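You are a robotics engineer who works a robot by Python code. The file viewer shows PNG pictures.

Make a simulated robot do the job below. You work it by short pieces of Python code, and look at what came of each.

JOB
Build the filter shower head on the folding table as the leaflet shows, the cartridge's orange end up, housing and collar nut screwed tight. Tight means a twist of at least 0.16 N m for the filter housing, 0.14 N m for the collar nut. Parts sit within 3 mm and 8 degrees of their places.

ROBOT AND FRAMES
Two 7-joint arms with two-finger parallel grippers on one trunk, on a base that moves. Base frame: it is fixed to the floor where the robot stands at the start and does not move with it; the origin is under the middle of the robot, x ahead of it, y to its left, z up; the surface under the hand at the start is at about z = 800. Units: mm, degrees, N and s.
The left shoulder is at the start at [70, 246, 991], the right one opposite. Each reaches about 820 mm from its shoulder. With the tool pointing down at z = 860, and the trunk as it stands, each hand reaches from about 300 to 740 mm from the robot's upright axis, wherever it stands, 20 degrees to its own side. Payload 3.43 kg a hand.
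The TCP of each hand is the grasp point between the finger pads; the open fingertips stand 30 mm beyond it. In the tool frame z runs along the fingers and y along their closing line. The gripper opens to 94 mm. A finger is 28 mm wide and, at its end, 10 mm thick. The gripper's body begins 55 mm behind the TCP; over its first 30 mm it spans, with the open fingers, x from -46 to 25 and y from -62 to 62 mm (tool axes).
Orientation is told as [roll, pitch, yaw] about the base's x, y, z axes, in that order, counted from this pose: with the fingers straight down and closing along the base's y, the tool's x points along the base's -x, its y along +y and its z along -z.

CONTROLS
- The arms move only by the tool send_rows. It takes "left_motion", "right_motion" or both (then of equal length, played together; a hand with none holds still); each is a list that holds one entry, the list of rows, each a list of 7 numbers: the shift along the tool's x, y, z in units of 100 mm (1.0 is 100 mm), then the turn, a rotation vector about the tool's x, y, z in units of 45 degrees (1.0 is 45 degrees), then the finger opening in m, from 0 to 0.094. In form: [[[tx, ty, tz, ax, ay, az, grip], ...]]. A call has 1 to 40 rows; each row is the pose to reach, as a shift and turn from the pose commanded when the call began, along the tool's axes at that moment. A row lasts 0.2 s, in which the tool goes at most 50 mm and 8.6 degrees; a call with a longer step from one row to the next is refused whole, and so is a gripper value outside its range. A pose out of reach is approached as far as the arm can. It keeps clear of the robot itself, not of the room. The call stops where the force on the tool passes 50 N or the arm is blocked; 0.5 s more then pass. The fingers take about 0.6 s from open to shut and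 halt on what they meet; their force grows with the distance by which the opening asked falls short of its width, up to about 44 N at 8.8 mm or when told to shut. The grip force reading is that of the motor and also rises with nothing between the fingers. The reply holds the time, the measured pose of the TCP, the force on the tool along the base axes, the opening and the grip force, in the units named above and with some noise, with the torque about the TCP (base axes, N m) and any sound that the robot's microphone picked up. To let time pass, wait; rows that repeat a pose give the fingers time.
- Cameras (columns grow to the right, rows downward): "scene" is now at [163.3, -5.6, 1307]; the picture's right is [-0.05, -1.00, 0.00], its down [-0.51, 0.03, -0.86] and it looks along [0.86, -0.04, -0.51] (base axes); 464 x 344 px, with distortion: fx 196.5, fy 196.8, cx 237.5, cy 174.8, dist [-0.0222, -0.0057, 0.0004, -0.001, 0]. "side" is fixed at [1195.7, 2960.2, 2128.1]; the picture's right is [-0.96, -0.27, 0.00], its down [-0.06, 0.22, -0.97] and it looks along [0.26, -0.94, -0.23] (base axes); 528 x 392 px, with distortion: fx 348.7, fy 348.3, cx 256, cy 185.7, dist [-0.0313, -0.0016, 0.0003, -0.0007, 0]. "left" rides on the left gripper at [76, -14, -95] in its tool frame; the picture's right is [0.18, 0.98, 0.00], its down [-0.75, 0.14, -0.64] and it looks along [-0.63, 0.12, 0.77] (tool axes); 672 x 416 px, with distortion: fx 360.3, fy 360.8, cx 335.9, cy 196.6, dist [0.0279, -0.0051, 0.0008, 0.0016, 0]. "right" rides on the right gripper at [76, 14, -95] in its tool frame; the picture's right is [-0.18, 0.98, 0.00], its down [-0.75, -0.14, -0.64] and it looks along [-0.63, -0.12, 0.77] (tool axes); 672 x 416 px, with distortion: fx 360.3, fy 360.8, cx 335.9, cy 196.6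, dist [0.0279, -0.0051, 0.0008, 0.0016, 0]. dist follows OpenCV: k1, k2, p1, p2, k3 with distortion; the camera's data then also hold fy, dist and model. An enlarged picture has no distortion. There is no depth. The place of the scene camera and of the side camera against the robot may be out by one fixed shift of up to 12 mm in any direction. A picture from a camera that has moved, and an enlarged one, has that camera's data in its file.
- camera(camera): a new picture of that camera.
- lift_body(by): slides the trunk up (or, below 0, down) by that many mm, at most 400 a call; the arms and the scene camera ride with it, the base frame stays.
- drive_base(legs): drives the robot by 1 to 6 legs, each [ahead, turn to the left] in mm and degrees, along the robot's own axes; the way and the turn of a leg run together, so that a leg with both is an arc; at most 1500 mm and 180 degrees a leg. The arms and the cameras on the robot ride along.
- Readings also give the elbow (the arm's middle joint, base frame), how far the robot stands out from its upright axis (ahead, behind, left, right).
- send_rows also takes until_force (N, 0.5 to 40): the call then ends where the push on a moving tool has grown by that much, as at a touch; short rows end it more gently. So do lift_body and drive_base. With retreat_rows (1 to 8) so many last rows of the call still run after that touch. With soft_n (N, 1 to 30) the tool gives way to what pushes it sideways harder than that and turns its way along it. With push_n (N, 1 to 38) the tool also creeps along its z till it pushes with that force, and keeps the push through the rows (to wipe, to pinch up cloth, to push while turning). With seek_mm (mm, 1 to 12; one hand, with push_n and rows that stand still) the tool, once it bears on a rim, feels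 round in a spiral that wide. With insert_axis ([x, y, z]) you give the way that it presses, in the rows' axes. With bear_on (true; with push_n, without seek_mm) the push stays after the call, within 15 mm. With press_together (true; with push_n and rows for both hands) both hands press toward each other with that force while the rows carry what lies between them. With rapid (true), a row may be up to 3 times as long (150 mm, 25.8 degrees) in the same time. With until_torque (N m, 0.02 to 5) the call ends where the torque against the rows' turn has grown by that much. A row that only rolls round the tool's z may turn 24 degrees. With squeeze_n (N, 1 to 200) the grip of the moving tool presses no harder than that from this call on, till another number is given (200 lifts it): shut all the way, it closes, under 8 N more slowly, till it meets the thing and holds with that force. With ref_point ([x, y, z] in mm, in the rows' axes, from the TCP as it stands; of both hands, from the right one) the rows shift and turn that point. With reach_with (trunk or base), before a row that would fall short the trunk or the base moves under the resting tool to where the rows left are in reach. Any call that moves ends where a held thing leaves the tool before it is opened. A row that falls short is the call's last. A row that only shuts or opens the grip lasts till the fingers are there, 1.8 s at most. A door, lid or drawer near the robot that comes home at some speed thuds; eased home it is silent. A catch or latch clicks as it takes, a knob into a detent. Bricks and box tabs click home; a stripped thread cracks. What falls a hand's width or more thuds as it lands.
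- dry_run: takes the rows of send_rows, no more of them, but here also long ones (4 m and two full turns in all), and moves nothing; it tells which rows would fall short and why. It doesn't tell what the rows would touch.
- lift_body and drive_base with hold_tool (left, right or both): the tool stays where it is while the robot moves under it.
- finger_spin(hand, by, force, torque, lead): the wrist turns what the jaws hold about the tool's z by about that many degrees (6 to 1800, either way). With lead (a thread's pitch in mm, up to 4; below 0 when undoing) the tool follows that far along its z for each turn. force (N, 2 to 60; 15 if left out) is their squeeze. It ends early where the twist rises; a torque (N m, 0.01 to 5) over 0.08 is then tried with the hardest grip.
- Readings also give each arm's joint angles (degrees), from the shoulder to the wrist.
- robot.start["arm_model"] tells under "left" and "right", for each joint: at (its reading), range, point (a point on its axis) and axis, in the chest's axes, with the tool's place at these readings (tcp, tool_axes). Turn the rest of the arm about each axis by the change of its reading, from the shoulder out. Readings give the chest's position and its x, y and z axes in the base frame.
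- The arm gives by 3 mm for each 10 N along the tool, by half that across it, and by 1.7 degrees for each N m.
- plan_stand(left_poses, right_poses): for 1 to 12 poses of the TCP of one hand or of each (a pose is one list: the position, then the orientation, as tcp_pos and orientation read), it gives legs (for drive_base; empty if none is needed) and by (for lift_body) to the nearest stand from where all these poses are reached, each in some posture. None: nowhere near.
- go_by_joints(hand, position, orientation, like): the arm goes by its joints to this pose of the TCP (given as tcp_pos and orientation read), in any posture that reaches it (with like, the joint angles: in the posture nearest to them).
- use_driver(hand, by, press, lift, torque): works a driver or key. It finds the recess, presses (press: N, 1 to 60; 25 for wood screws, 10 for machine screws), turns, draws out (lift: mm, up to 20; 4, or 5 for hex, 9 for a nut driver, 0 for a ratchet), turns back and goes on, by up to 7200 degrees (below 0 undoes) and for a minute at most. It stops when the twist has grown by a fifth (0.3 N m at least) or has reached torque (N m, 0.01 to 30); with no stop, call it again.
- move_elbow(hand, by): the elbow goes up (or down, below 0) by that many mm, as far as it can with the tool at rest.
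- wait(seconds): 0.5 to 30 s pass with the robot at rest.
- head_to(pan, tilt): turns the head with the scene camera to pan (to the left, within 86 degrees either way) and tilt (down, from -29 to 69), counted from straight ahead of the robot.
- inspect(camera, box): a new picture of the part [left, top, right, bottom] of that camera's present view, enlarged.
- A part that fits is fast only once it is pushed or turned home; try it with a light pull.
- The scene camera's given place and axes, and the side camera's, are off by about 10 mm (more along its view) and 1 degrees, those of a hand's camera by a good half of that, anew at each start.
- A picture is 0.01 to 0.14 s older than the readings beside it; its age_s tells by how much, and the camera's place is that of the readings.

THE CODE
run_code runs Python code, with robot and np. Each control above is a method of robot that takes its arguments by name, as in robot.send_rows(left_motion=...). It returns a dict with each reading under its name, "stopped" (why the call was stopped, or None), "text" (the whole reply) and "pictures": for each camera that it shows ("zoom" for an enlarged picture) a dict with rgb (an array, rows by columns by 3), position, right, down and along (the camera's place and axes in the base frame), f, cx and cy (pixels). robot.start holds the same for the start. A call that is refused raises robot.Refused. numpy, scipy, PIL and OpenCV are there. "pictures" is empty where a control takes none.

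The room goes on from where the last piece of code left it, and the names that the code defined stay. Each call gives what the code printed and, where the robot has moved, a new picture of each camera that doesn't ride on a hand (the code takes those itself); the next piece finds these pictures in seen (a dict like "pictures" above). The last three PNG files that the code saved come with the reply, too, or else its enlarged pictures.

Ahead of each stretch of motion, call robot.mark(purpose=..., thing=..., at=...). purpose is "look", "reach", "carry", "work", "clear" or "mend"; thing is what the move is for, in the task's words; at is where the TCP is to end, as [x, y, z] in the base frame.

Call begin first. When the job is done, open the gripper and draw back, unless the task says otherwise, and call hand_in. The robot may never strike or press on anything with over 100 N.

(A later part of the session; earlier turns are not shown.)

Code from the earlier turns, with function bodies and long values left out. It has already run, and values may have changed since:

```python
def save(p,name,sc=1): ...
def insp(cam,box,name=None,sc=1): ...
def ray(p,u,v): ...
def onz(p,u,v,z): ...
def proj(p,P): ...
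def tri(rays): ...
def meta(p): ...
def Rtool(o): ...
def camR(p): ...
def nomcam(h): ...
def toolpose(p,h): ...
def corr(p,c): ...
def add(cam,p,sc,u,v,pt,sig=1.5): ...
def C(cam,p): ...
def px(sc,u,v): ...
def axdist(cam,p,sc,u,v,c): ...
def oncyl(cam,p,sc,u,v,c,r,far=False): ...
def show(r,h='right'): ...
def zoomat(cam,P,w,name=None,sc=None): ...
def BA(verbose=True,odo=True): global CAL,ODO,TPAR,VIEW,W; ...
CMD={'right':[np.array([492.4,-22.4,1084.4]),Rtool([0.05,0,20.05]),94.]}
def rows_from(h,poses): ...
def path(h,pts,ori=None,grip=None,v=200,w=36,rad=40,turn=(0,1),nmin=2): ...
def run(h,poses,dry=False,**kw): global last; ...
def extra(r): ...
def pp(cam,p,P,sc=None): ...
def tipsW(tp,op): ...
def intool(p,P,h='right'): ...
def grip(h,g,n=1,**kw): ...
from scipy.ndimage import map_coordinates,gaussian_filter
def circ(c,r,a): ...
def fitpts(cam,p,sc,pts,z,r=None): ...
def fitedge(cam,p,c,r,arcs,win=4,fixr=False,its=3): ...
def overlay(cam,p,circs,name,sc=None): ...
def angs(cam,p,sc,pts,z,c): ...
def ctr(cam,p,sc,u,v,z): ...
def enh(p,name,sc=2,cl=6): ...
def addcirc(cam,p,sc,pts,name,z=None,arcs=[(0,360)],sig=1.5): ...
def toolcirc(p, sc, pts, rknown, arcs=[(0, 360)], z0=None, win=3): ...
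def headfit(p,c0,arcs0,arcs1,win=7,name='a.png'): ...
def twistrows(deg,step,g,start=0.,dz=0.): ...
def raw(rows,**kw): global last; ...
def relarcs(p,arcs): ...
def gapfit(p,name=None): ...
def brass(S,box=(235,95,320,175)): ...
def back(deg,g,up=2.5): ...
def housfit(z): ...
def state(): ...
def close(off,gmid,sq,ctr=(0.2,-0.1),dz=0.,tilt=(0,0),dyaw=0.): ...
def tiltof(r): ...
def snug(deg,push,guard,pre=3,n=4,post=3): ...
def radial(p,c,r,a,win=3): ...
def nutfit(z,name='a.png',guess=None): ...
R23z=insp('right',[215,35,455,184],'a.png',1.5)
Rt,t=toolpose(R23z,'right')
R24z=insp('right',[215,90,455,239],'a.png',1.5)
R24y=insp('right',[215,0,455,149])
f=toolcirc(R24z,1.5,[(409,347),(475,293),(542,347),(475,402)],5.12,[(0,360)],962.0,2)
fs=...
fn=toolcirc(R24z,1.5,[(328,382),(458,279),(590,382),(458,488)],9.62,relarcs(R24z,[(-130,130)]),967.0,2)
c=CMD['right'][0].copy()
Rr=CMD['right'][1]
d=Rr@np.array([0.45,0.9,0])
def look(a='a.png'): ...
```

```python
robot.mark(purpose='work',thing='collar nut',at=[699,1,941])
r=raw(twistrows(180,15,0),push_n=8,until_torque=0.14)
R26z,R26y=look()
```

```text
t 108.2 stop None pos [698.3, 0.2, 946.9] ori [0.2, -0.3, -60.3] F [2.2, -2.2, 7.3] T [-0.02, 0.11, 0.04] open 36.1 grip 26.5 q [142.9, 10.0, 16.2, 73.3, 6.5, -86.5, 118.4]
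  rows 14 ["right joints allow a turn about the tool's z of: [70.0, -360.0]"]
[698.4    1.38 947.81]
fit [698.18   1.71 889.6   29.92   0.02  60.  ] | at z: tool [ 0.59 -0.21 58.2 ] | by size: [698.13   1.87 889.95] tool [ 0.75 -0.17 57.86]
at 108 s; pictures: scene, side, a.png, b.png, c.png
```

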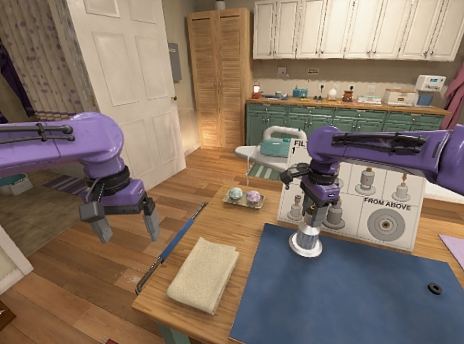

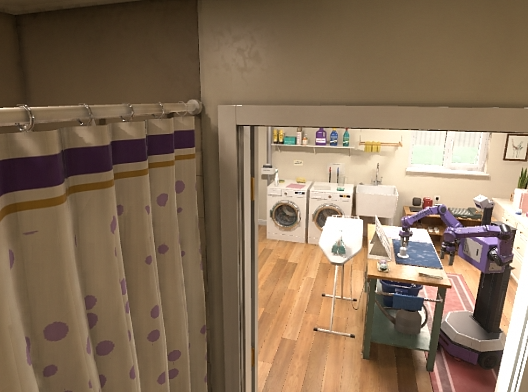

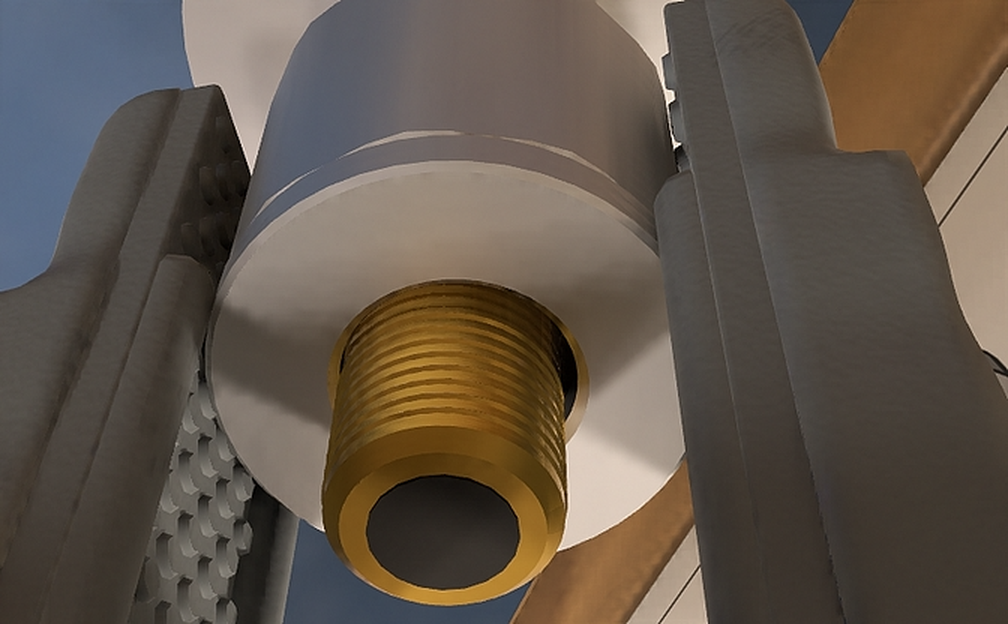

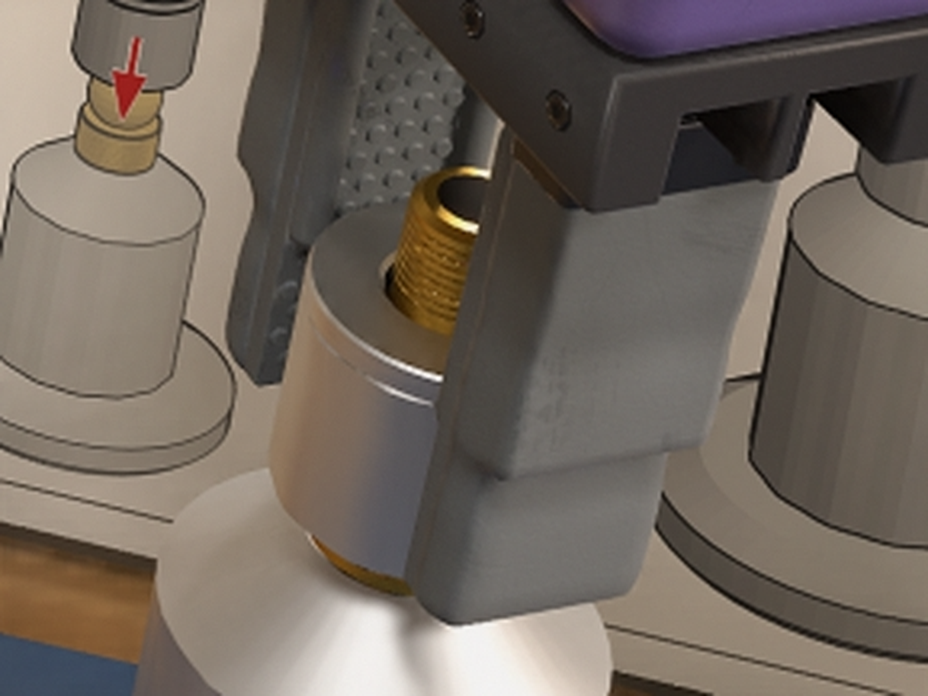

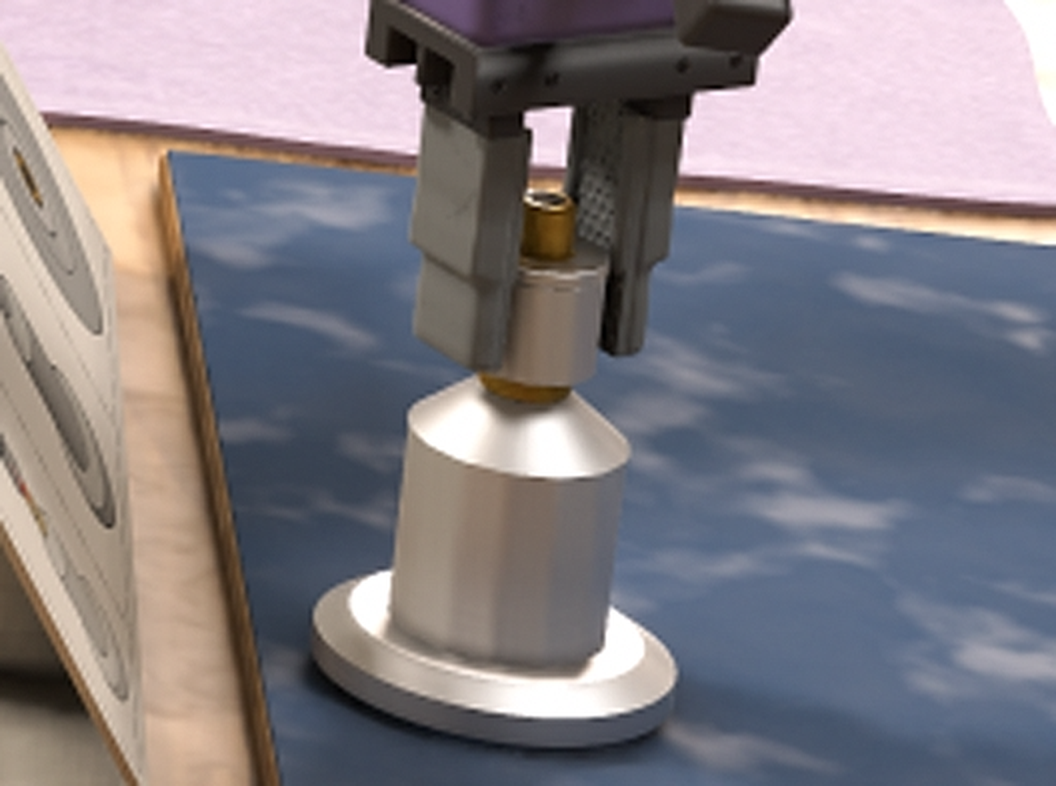

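```python
def gradim(p):
    im=gaussian_filter(np.sqrt(np.array(p['rgb'],float)),(1.3,1.3,0)); return np.sqrt(np.sqrt(sum((d**2).sum(2) for d in np.gradient(im,axis=(0,1)))))
def nstate(hexp,pics=True):
    py=insp('right',[205,0,465,161]); Rt,t=toolpose(py,'right'); q=C('right',py); G=gradim(py)
    arcs=relarcs(py,[(-95,-25),(5,70)]); a=np.concatenate([np.arange(x,y,3.) for x,y in arcs]); best=(0,)
    for dz in (-1.5,0,1.5):
      for dx in np.arange(-4,4.01,.25):
        for dy in np.arange(-4,4.01,.25):
            cc=[t[0]+dx,t[1]+dy,889.8+dz]; U=proj(q,circ(cc,29.85,a)); s=map_coordinates(G,[U[:,1],U[:,0]],order=1).sum()
            if s>best[0]: best=(s,cc)
    f=fitedge('right',py,best[1],29.85,arcs,2.5); P=q['position']+(f[:3]-q['position'])*29.85/f[3]; sh=Rt.T@(P-t)
    pz=insp('right',[215,90,455,239]); q2=C('right',pz); G=gradim(pz)
    a1=np.concatenate([np.arange(x,y,3.) for x,y in relarcs(pz,[(-130,60)])]); a2=np.concatenate([np.arange(x,y,3.) for x,y in relarcs(pz,[(-70,60)])])
    hs=np.arange(hexp-2.5,hexp+2.5,.05); sc=[]
    for hh in hs:
        cc=t+Rt@(sh+[-.27,.04,-hh]); U=proj(q2,np.r_[circ(cc,18.1,a1),circ(cc,9.62,a2)]); sc.append(map_coordinates(G,[U[:,1],U[:,0]],order=1).sum())
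    hh=hs[int(np.argmax(sc))]; cc=t+Rt@(sh+[-.27,.04,-hh])
    print('tcp',t,'shoulder',sh,f[4:],'nut top above shoulder',round(hh,2))
    overlay('right',pz,[np.r_[cc,18.1],np.r_[cc,9.62]],'a.png')
    if pics: zoomat('scene',[700,0,925],44,'b.png'); zoomat('side',[700,0,900],26,'c.png')
    return sh+[-.27,.04,-hh],hh
off,hn=nstate(57.5,False); print(off)
r=back(288,48,up=3.2); off,_=nstate(hn); print(off,tiltof(r))
```

```text
tcp [698.4    1.38 947.81] shoulder [ 0.72 -0.18 57.96] [ 0.03 65.  ] nut top above shoulder 57.65
[ 0.45 -0.14  0.31]
t 111.9 stop None pos [698.4, 1.9, 947.4] ori [0.2, -0.1, -132.3] F [0.3, 0.1, -0.7] T [-0.03, -0.03, -0.03] open 48.0 grip 0.1 q [108.3, 36.9, 85.1, 73.0, -34.2, -124.6, -127.5]
  rows 16 ["right joints allow a turn about the tool's z of: [360.0, -70.0]"]
tcp [698.89   1.12 946.16] shoulder [-0.48  0.01 57.79] [ 0.03 61.  ] nut top above shoulder 57.9
[-0.75  0.05 -0.11] [0.21 0.08]
at 112 s; pictures: scene, side, a.png, b.png, c.png
```

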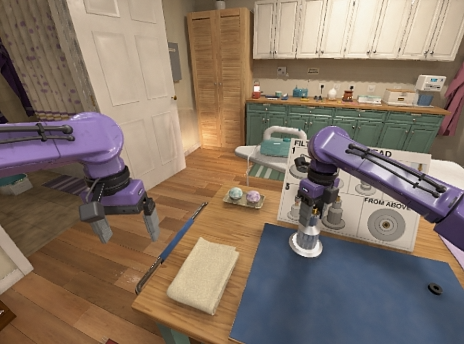

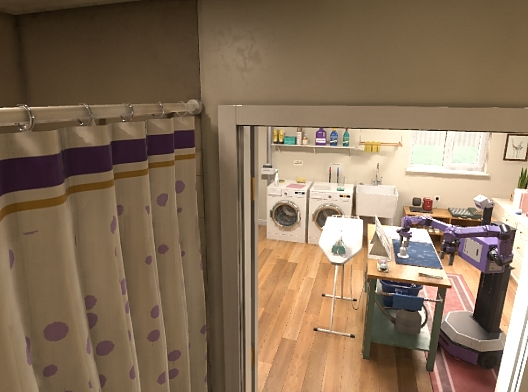

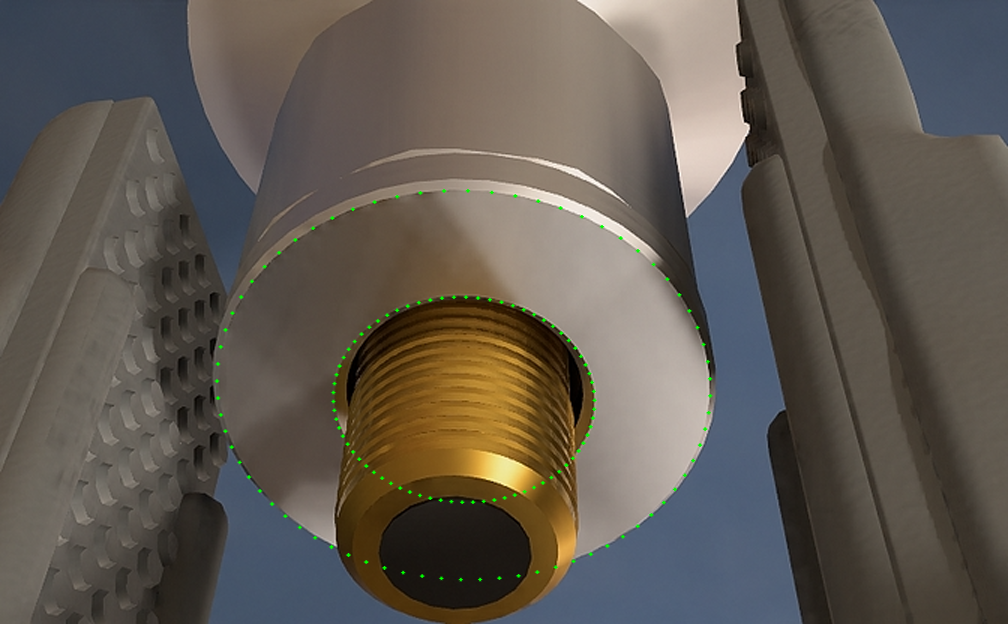

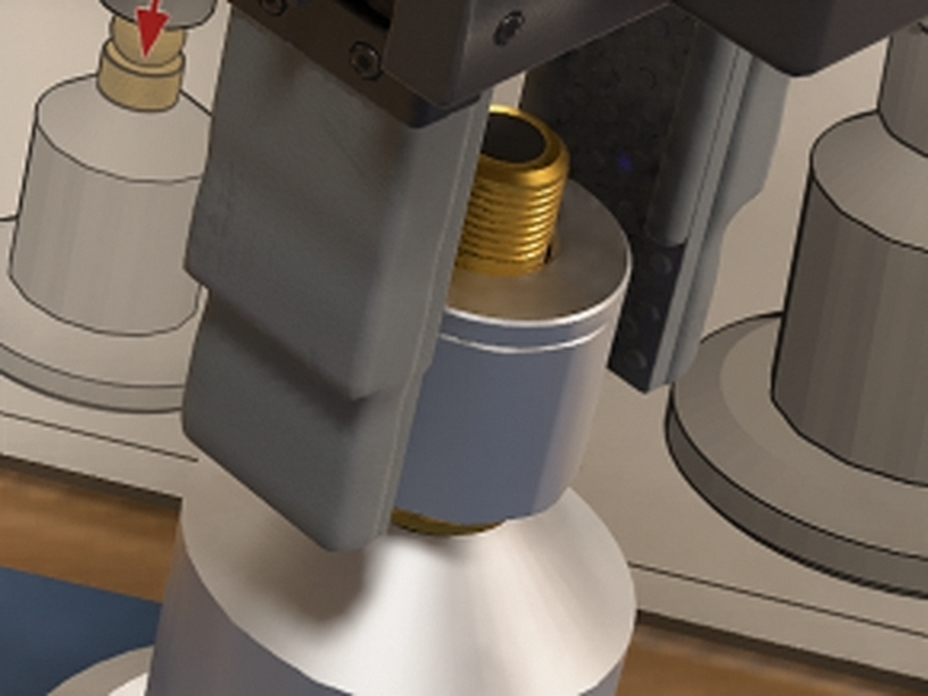

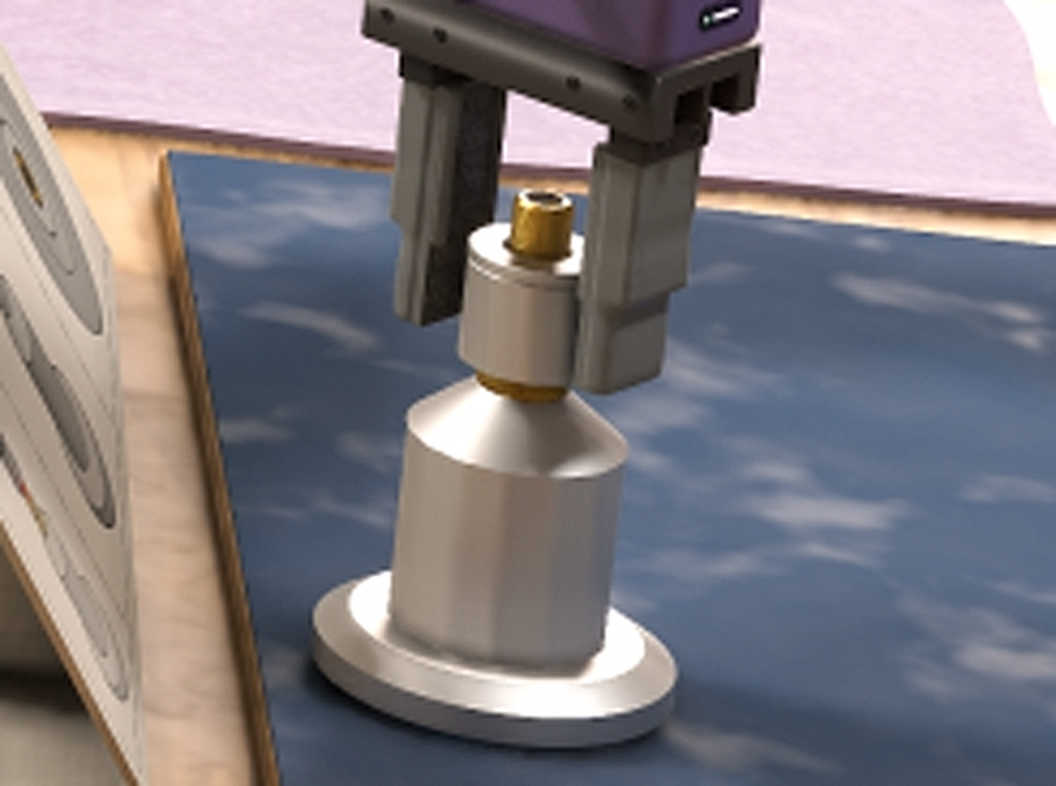

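```python
def nclose(off,sq=30,tilt=(0,0)):
    assert np.hypot(off[0],off[1])<3
    return close(off,42,sq,ctr=(0.1,-0.12),dz=float(np.clip(off[2]-0.3,-2,2)),tilt=tilt)
r=nclose(off)
r=raw(twistrows(288,19,0),push_n=8,until_torque=0.14); off,hn=nstate(hn-1.4)
if not r['stopped']:
    r=back(288,48,up=3.5); off,_=nstate(hn,False); print(off,tiltof(r))
    r=nclose(off)
    r=raw(twistrows(288,18,0),push_n=8,until_torque=0.14); off,hn=nstate(hn-1.4)
```

```text
t 113.1 stop None pos [698.4, 1.2, 945.9] ori [0.2, 0.0, -132.3] F [2.0, 0.7, 0.0] T [0.06, -0.05, -0.03] open 36.1 grip 26.2 q [108.4, 37.2, 85.0, 73.4, -34.2, -124.5, -127.5]
  rows 4 ["right joints allow a turn about the tool's z of: [360.0, -70.0]"]
t 117.0 stop None pos [696.7, 1.4, 945.7] ori [0.0, -0.2, -60.1] F [-0.4, -1.2, 7.6] T [-0.05, 0.12, 0.04] open 36.1 grip 26.6 q [144.2, 2.6, 6.8, 73.4, 17.7, -84.5, 110.7]
  rows 17 ["right joints allow a turn about the tool's z of: [70.0, -360.0]"]
tcp [698.98   0.86 945.1 ] shoulder [ 0.16 -0.15 56.23] [ 0.02 65.  ] nut top above shoulder 56.35
t 120.7 stop None pos [698.0, 0.8, 945.2] ori [0.2, -0.2, -132.1] F [1.1, 0.4, 0.2] T [0.02, 0.02, -0.01] open 48.3 grip 0.0 q [115.2, 36.2, 73.7, 73.6, -31.5, -116.7, -133.6]
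  rows 16 ["right joints allow a turn about the tool's z of: [360.0, -70.0]"]
tcp [699.1   -0.3  944.43] shoulder [ 0.6  -0.4  55.38] [ 0.02 64.  ] nut top above shoulder 56.4
[ 0.33 -0.36 -1.02] [0.28 0.01]
t 122.0 stop None pos [698.4, 0.9, 945.4] ori [0.0, -0.1, -132.3] F [0.2, -0.9, 0.6] T [0.01, 0.04, -0.01] open 35.6 grip 29.5 q [115.4, 36.0, 73.5, 73.3, -31.1, -116.9, -133.3]
  rows 4 ["right joints allow a turn about the tool's z of: [360.0, -70.0]"]
t 126.1 stop None pos [697.0, 1.3, 943.4] ori [0.0, -0.2, -60.2] F [0.6, 0.0, 9.9] T [-0.01, 0.17, 0.01] open 35.6 grip 29.2 q [144.4, -2.9, 0.1, 73.6, 26.5, -84.0, 105.4]
  rows 18 ["right joints allow a turn about the tool's z of: [70.0, -360.0]"]
tcp [697.84   0.79 944.39] shoulder [ 0.03 -0.06 54.91] [ 0.03 62.  ] nut top above shoulder 54.7
at 126 s; pictures: scene, side, a.png, b.png, c.png
```

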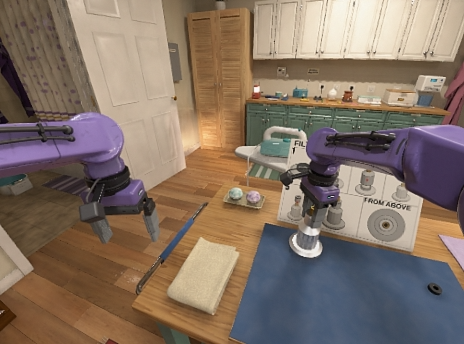

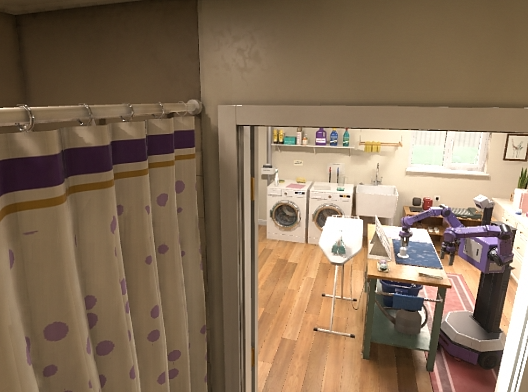

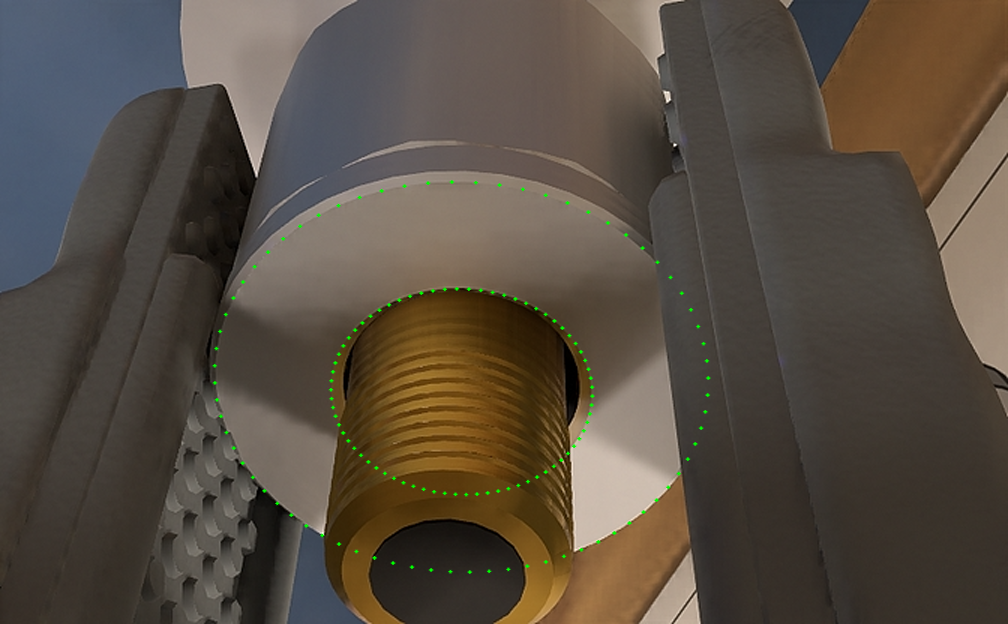

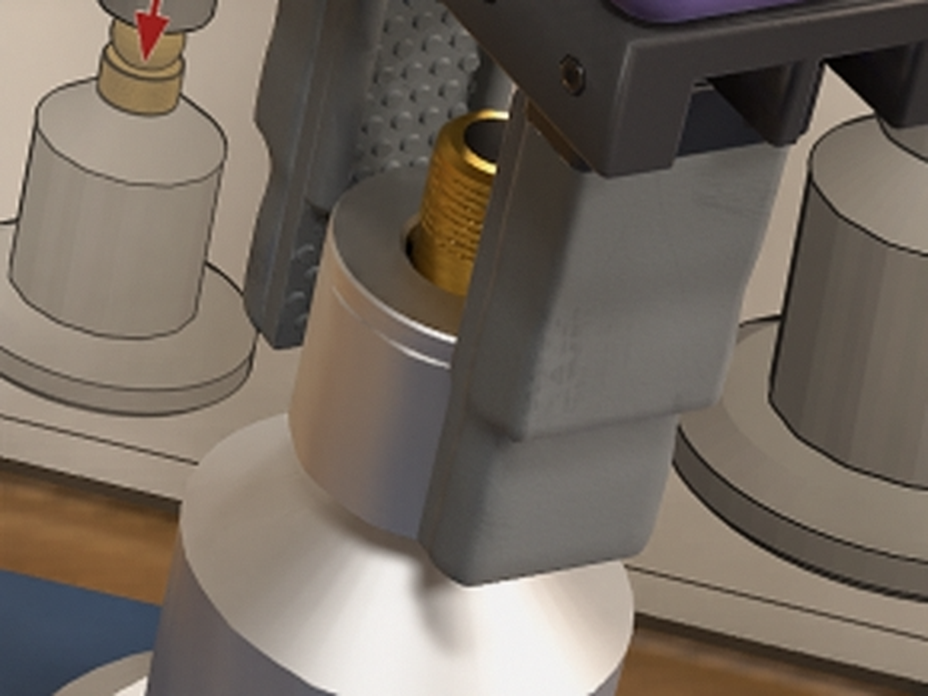

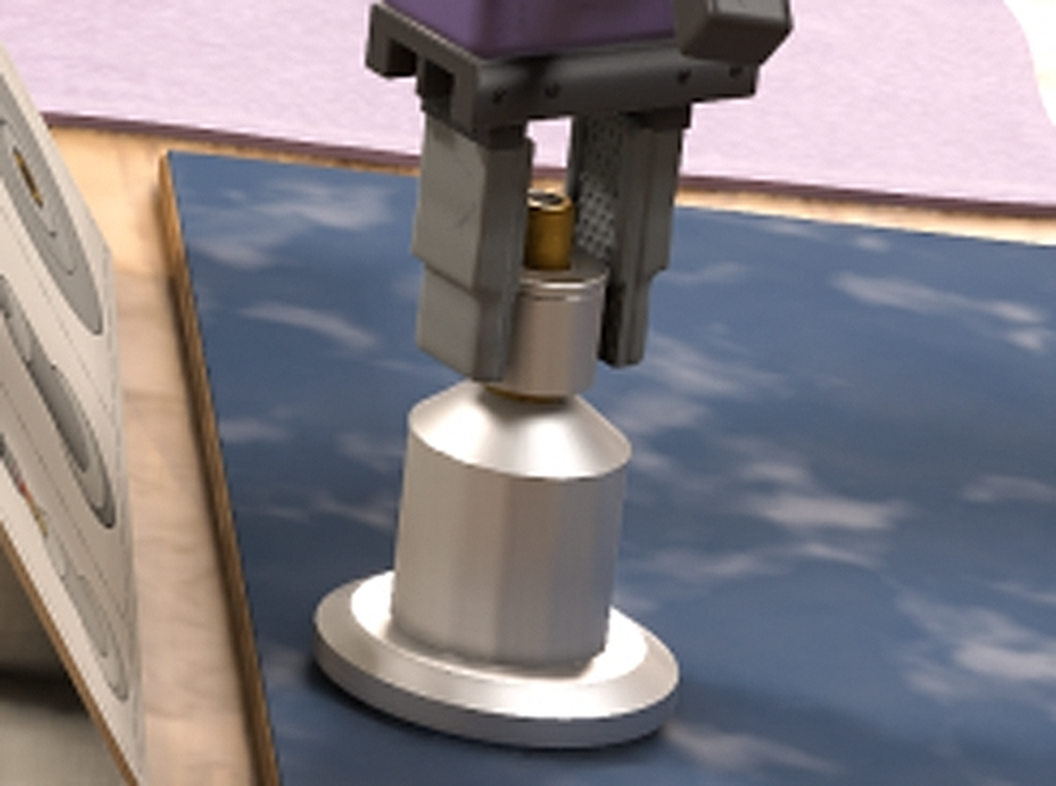

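```python
r=back(288,48,up=4.2); off,_=nstate(hn,False); print(off,tiltof(r))
r=nclose(off)
r=raw(twistrows(288,15,0),push_n=10,until_torque=0.13); off,hn=nstate(hn-1.4)
```

```text
t 129.7 stop None pos [697.3, 1.2, 943.5] ori [0.0, -0.1, -132.0] F [1.1, -0.3, -0.9] T [-0.05, -0.05, 0.0] open 48.4 grip 0.0 q [120.4, 34.6, 65.3, 73.5, -28.4, -111.5, -137.9]
  rows 16 ["right joints allow a turn about the tool's z of: [360.0, -70.0]"]
tcp [699.33   0.58 943.34] shoulder [ 0.05 -0.14 55.14] [ 0.03 64.  ] nut top above shoulder 54.75
[-0.22 -0.1   0.39] [ 0.07 -0.07]
t 131.0 stop None pos [697.3, 1.2, 943.1] ori [0.0, 0.0, -132.4] F [-0.4, -0.3, 0.4] T [-0.01, -0.02, 0.04] open 36.4 grip 25.9 q [120.4, 34.5, 65.1, 73.5, -28.4, -111.3, -137.6]
  rows 4 ["right joints allow a turn about the tool's z of: [360.0, -70.0]"]
t 135.7 stop None pos [697.8, 1.8, 941.4] ori [0.1, -0.2, -60.2] F [-0.2, 0.2, 8.8] T [-0.02, 0.16, 0.01] open 36.4 grip 26.6 q [144.3, -6.7, -4.4, 73.7, 32.6, -84.1, 102.1]
  rows 21 ["right joints allow a turn about the tool's z of: [70.0, -360.0]"]
tcp [697.63   1.12 943.09] shoulder [ 0.16 -0.1  52.98] [ 0.03 63.  ] nut top above shoulder 53.15
at 136 s; pictures: scene, side, a.png, b.png, c.png
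```

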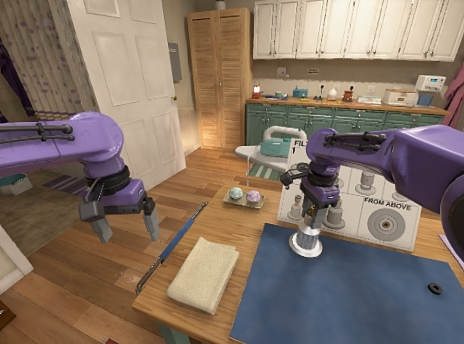

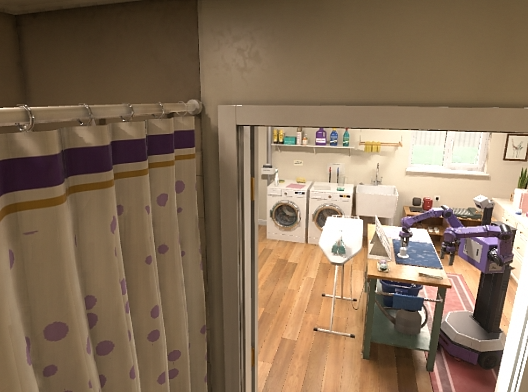

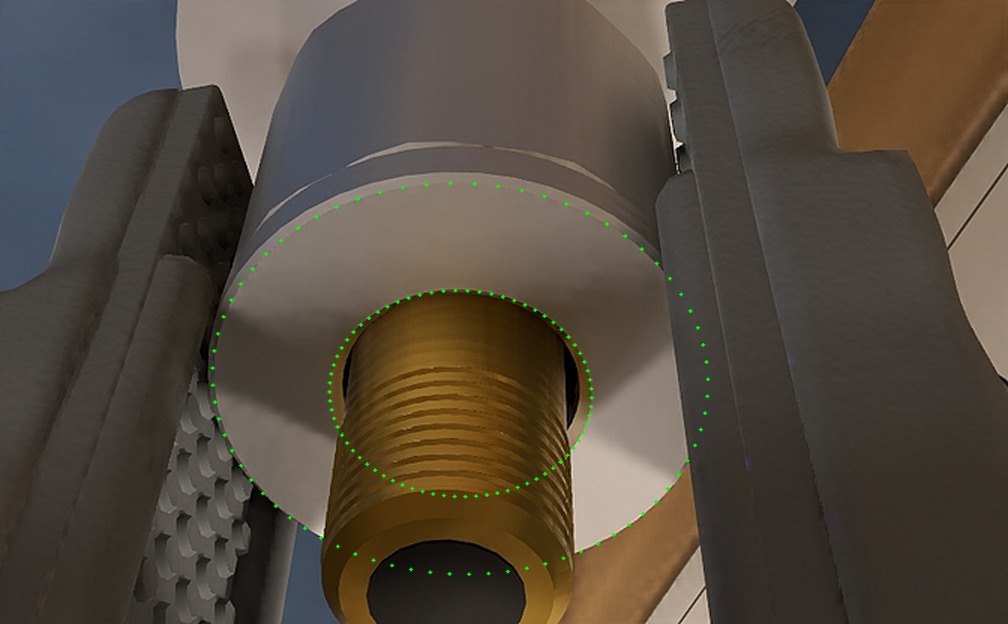

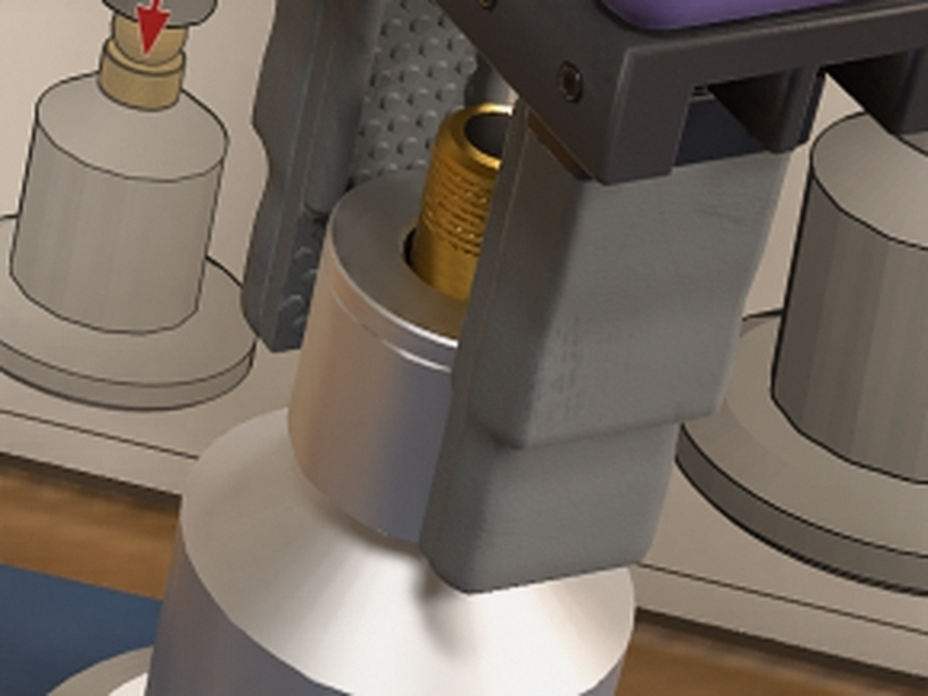

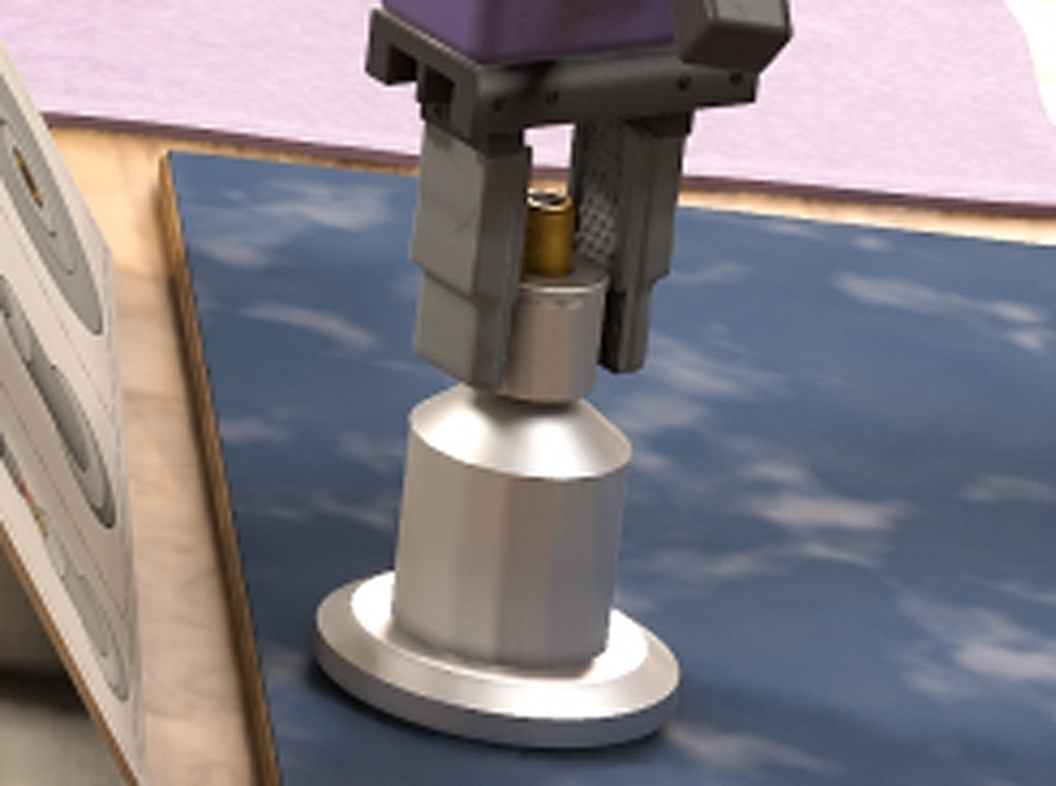

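```python
r=back(288,48,up=4.4); off,_=nstate(hn,False); print(off,tiltof(r))
r=nclose(off,40)
r=raw(twistrows(288,10,0),push_n=11,until_torque=0.15); off,hn=nstate(hn-1.2)
```

```text
t 139.4 stop None pos [697.9, 1.5, 940.9] ori [0.3, -0.1, -132.0] F [-0.3, 0.5, 0.1] T [0.02, 0.01, -0.02] open 48.3 grip 0.1 q [124.3, 33.1, 58.4, 74.2, -26.4, -106.6, -141.5]
  rows 16 ["right joints allow a turn about the tool's z of: [360.0, -70.0]"]
tcp [698.64   0.59 942.45] shoulder [ 0.21 -0.49 52.35] [ 0.03 60.  ] nut top above shoulder 52.8
[-0.06 -0.45 -0.45] [0.28 0.16]
t 140.9 stop None pos [697.6, 0.2, 941.6] ori [0.2, -0.1, -132.5] F [-1.0, 0.2, 0.6] T [0.02, 0.01, 0.01] open 35.8 grip 44.1 q [124.4, 33.1, 58.2, 74.4, -26.2, -106.5, -141.1]
  rows 4 ["right joints allow a turn about the tool's z of: [360.0, -70.0]"]
t 147.5 stop None pos [697.4, -0.0, 940.2] ori [0.3, -0.2, -60.2] F [2.7, -2.0, 10.0] T [-0.05, 0.12, 0.0] open 35.5 grip 43.8 q [144.1, -9.5, -7.8, 74.5, 36.9, -83.7, 99.3]
  rows 31 ["right joints allow a turn about the tool's z of: [60.0, -360.0]"]
tcp [697.17  -0.68 939.75] shoulder [ 1.17 -0.17 50.88] [ 0.03 62.  ] nut top above shoulder 51.45
at 148 s; pictures: scene, side, a.png, b.png, c.png
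```

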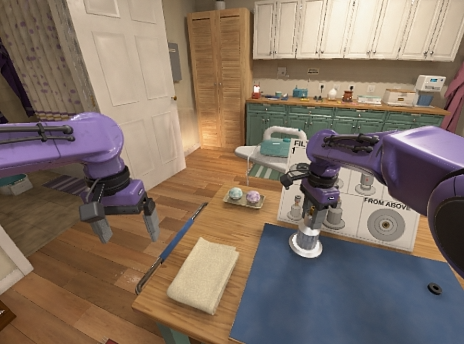

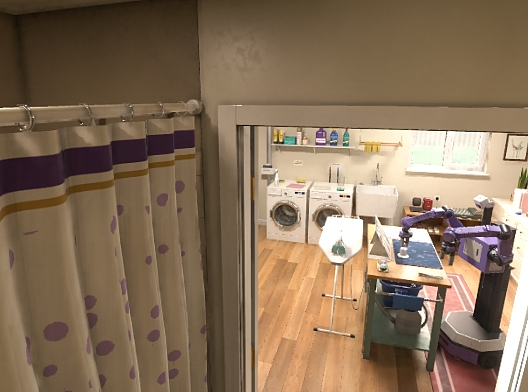

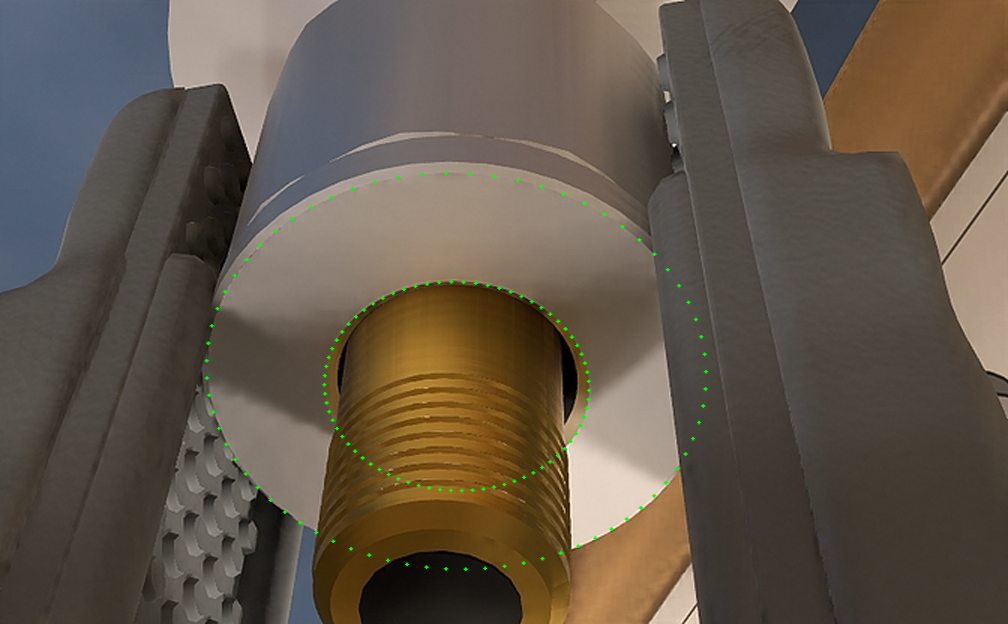

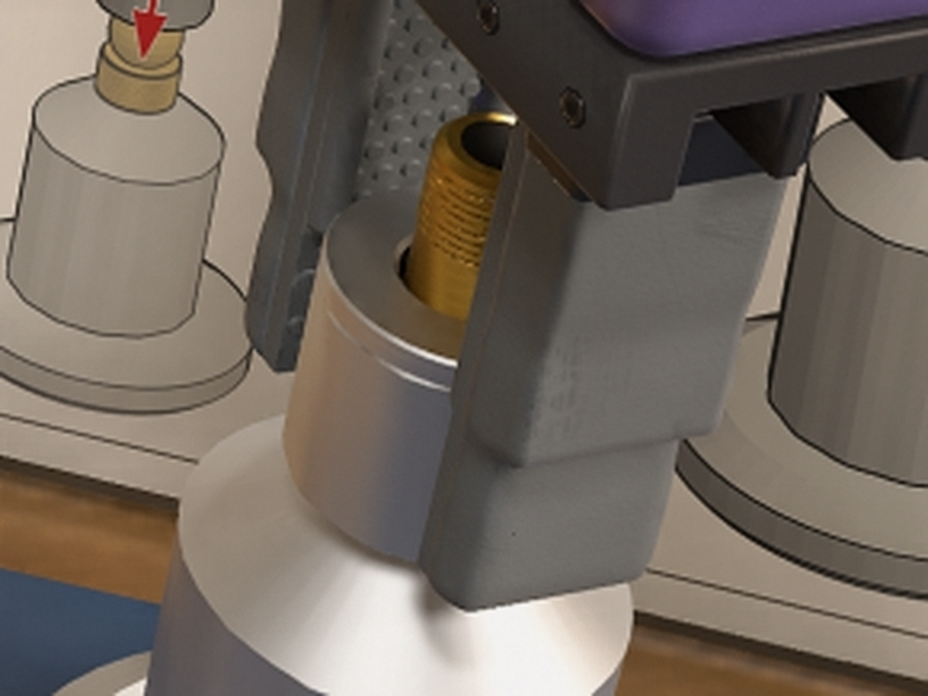

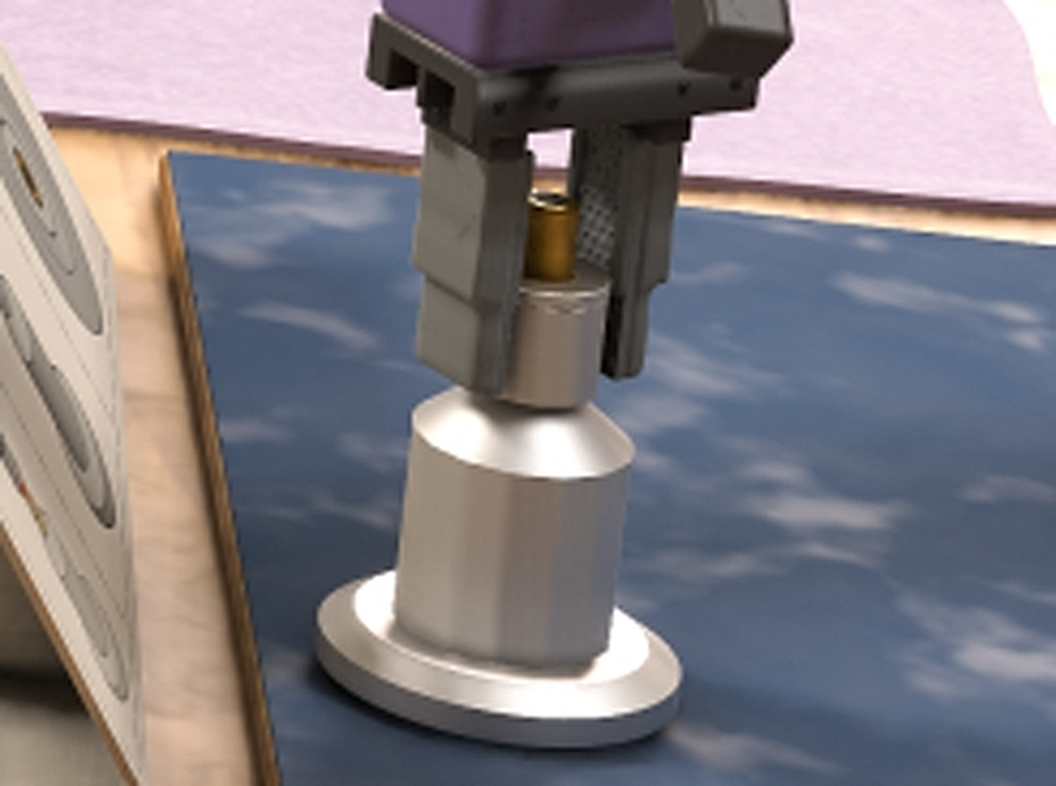

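```python
r=back(216,48,up=4.8); off,_=nstate(hn,False); print(off,tiltof(r))
r=nclose(off,40)
r=raw(twistrows(216,6,0),push_n=15,until_torque=0.18); off,hn=nstate(hn-.5)
```

```text
t 150.7 stop None pos [696.7, 1.8, 940.8] ori [-0.1, 0.1, 155.6] F [-0.6, 0.0, -0.4] T [-0.01, 0.0, 0.03] open 48.3 grip 0.0 q [135.2, 24.4, 37.3, 74.3, -14.0, -94.1, -82.0]
  rows 13 ["right joints allow a turn about the tool's z of: [270.0, -140.0]"]
tcp [697.31  -0.44 939.49] shoulder [ 0.3   0.38 49.67] [ 0.03 61.  ] nut top above shoulder 51.05
[ 0.03  0.42 -1.38] [-0.05  0.13]
t 152.4 stop None pos [696.5, 1.3, 940.7] ori [-0.2, -0.1, 155.8] F [0.6, -0.1, -1.9] T [0.01, -0.04, 0.05] open 36.2 grip 44.2 q [135.4, 24.5, 37.3, 74.5, -13.8, -94.3, -82.1]
  rows 4 ["right joints allow a turn about the tool's z of: [270.0, -140.0]"]
t 156.7 stop stopped in row 19 (right hand): the torque grew by the amount asked; the commanded pose is now the measured one pos [698.7, 1.2, 939.3] ori [-0.2, -0.2, 56.1] F [-1.6, 0.2, 1.0] T [0.04, 0.02, -0.13] open 36.2 grip 44.2 q [143.3, 7.9, 13.1, 74.4, 9.5, -84.2, -0.8]
  rows 38 ["right joints allow a turn about the tool's z of: [170.0, -240.0]", 'stopped in row 19 (right hand): the torque grew by the amount asked; the commanded pose is now the measured one']
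tcp [698.88   0.33 939.33] shoulder [ 0.57  0.06 49.47] [ 0.02 62.  ] nut top above shoulder 50.75
at 157 s; pictures: scene, side, a.png, b.png, c.png
```

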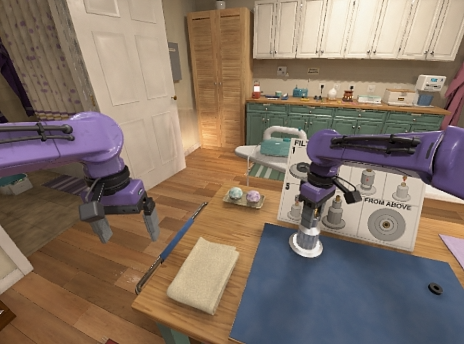

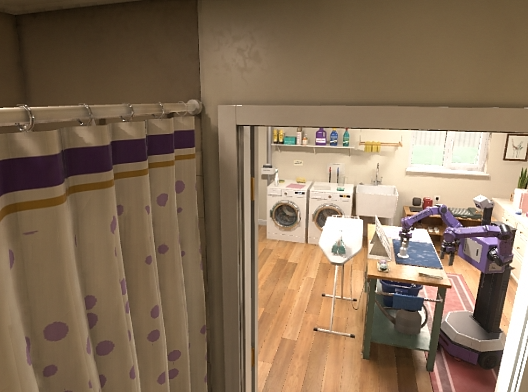

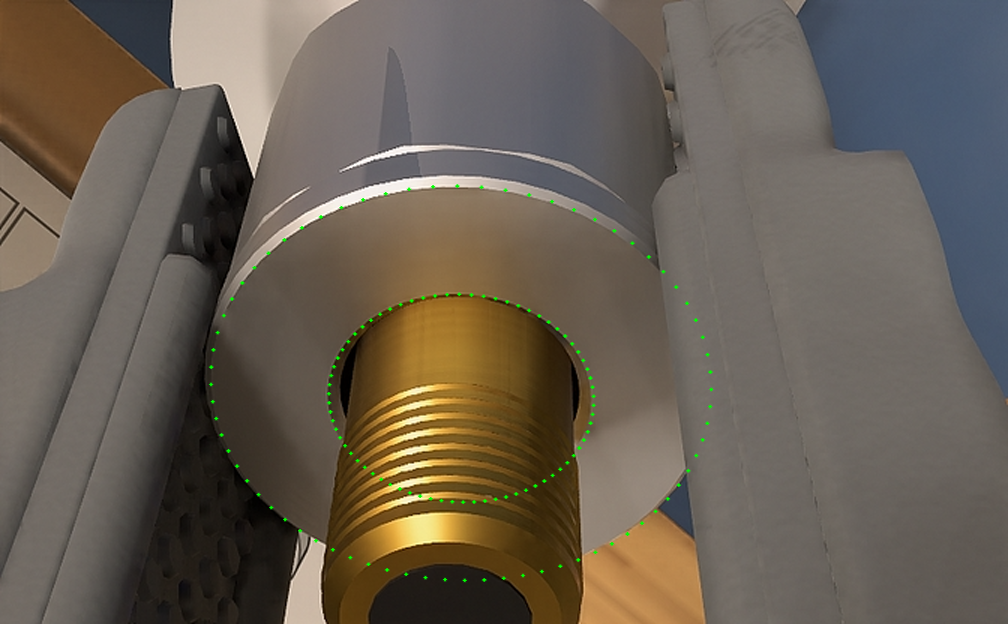

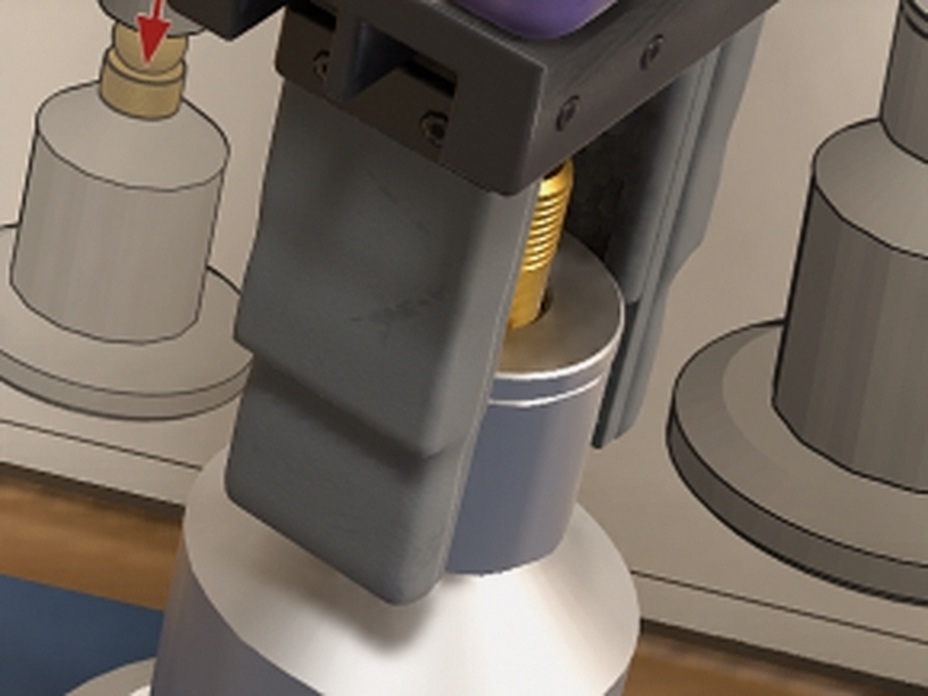

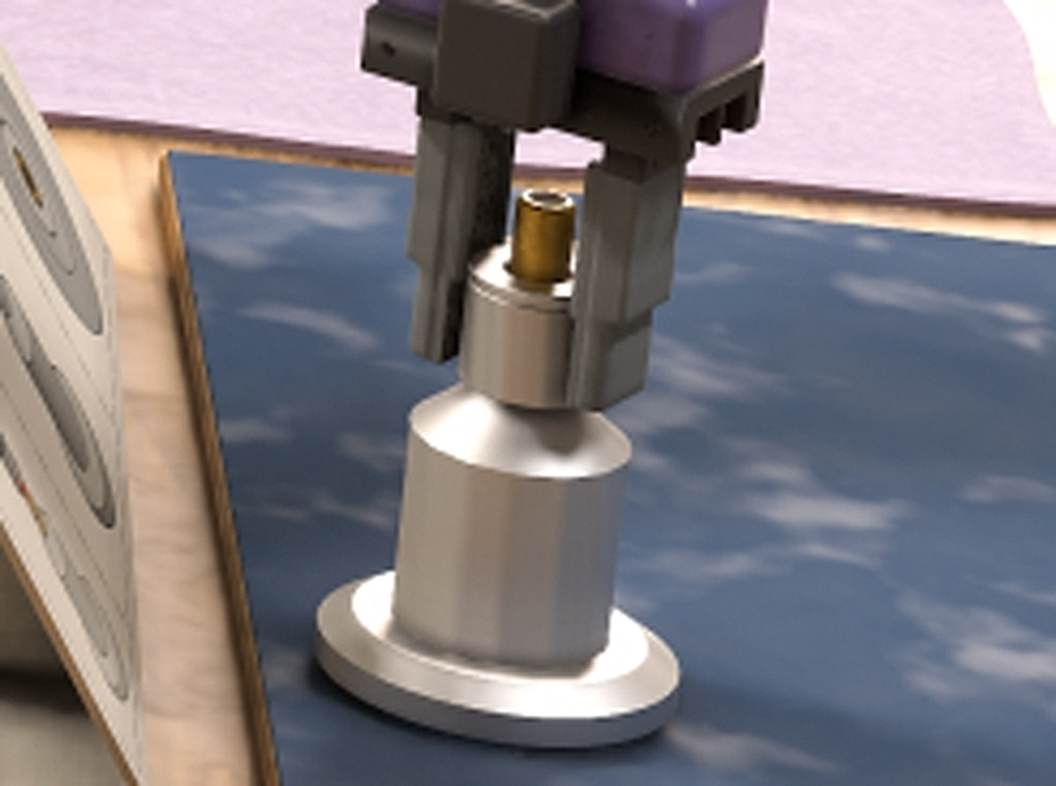

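```python
B0=insp('right',[205,0,465,161],'a.png',1.5)
r=snug(8,17,0.5,pre=3,n=5,post=2)
B1=insp('right',[205,0,465,161],'b.png',1.5)
```

```text
t 159.3 stop None pos [698.3, 1.3, 939.0] ori [-0.3, -0.6, 48.8] F [1.9, -1.1, 17.1] T [0.02, 0.18, 0.25] open 36.2 grip 43.7 q [143.5, 6.6, 11.4, 74.5, 11.1, -83.1, 4.8]
  rows 10 ["right joints allow a turn about the tool's z of: [160.0, -250.0]"]
at 159 s; pictures: scene, side, a.png, b.png
```

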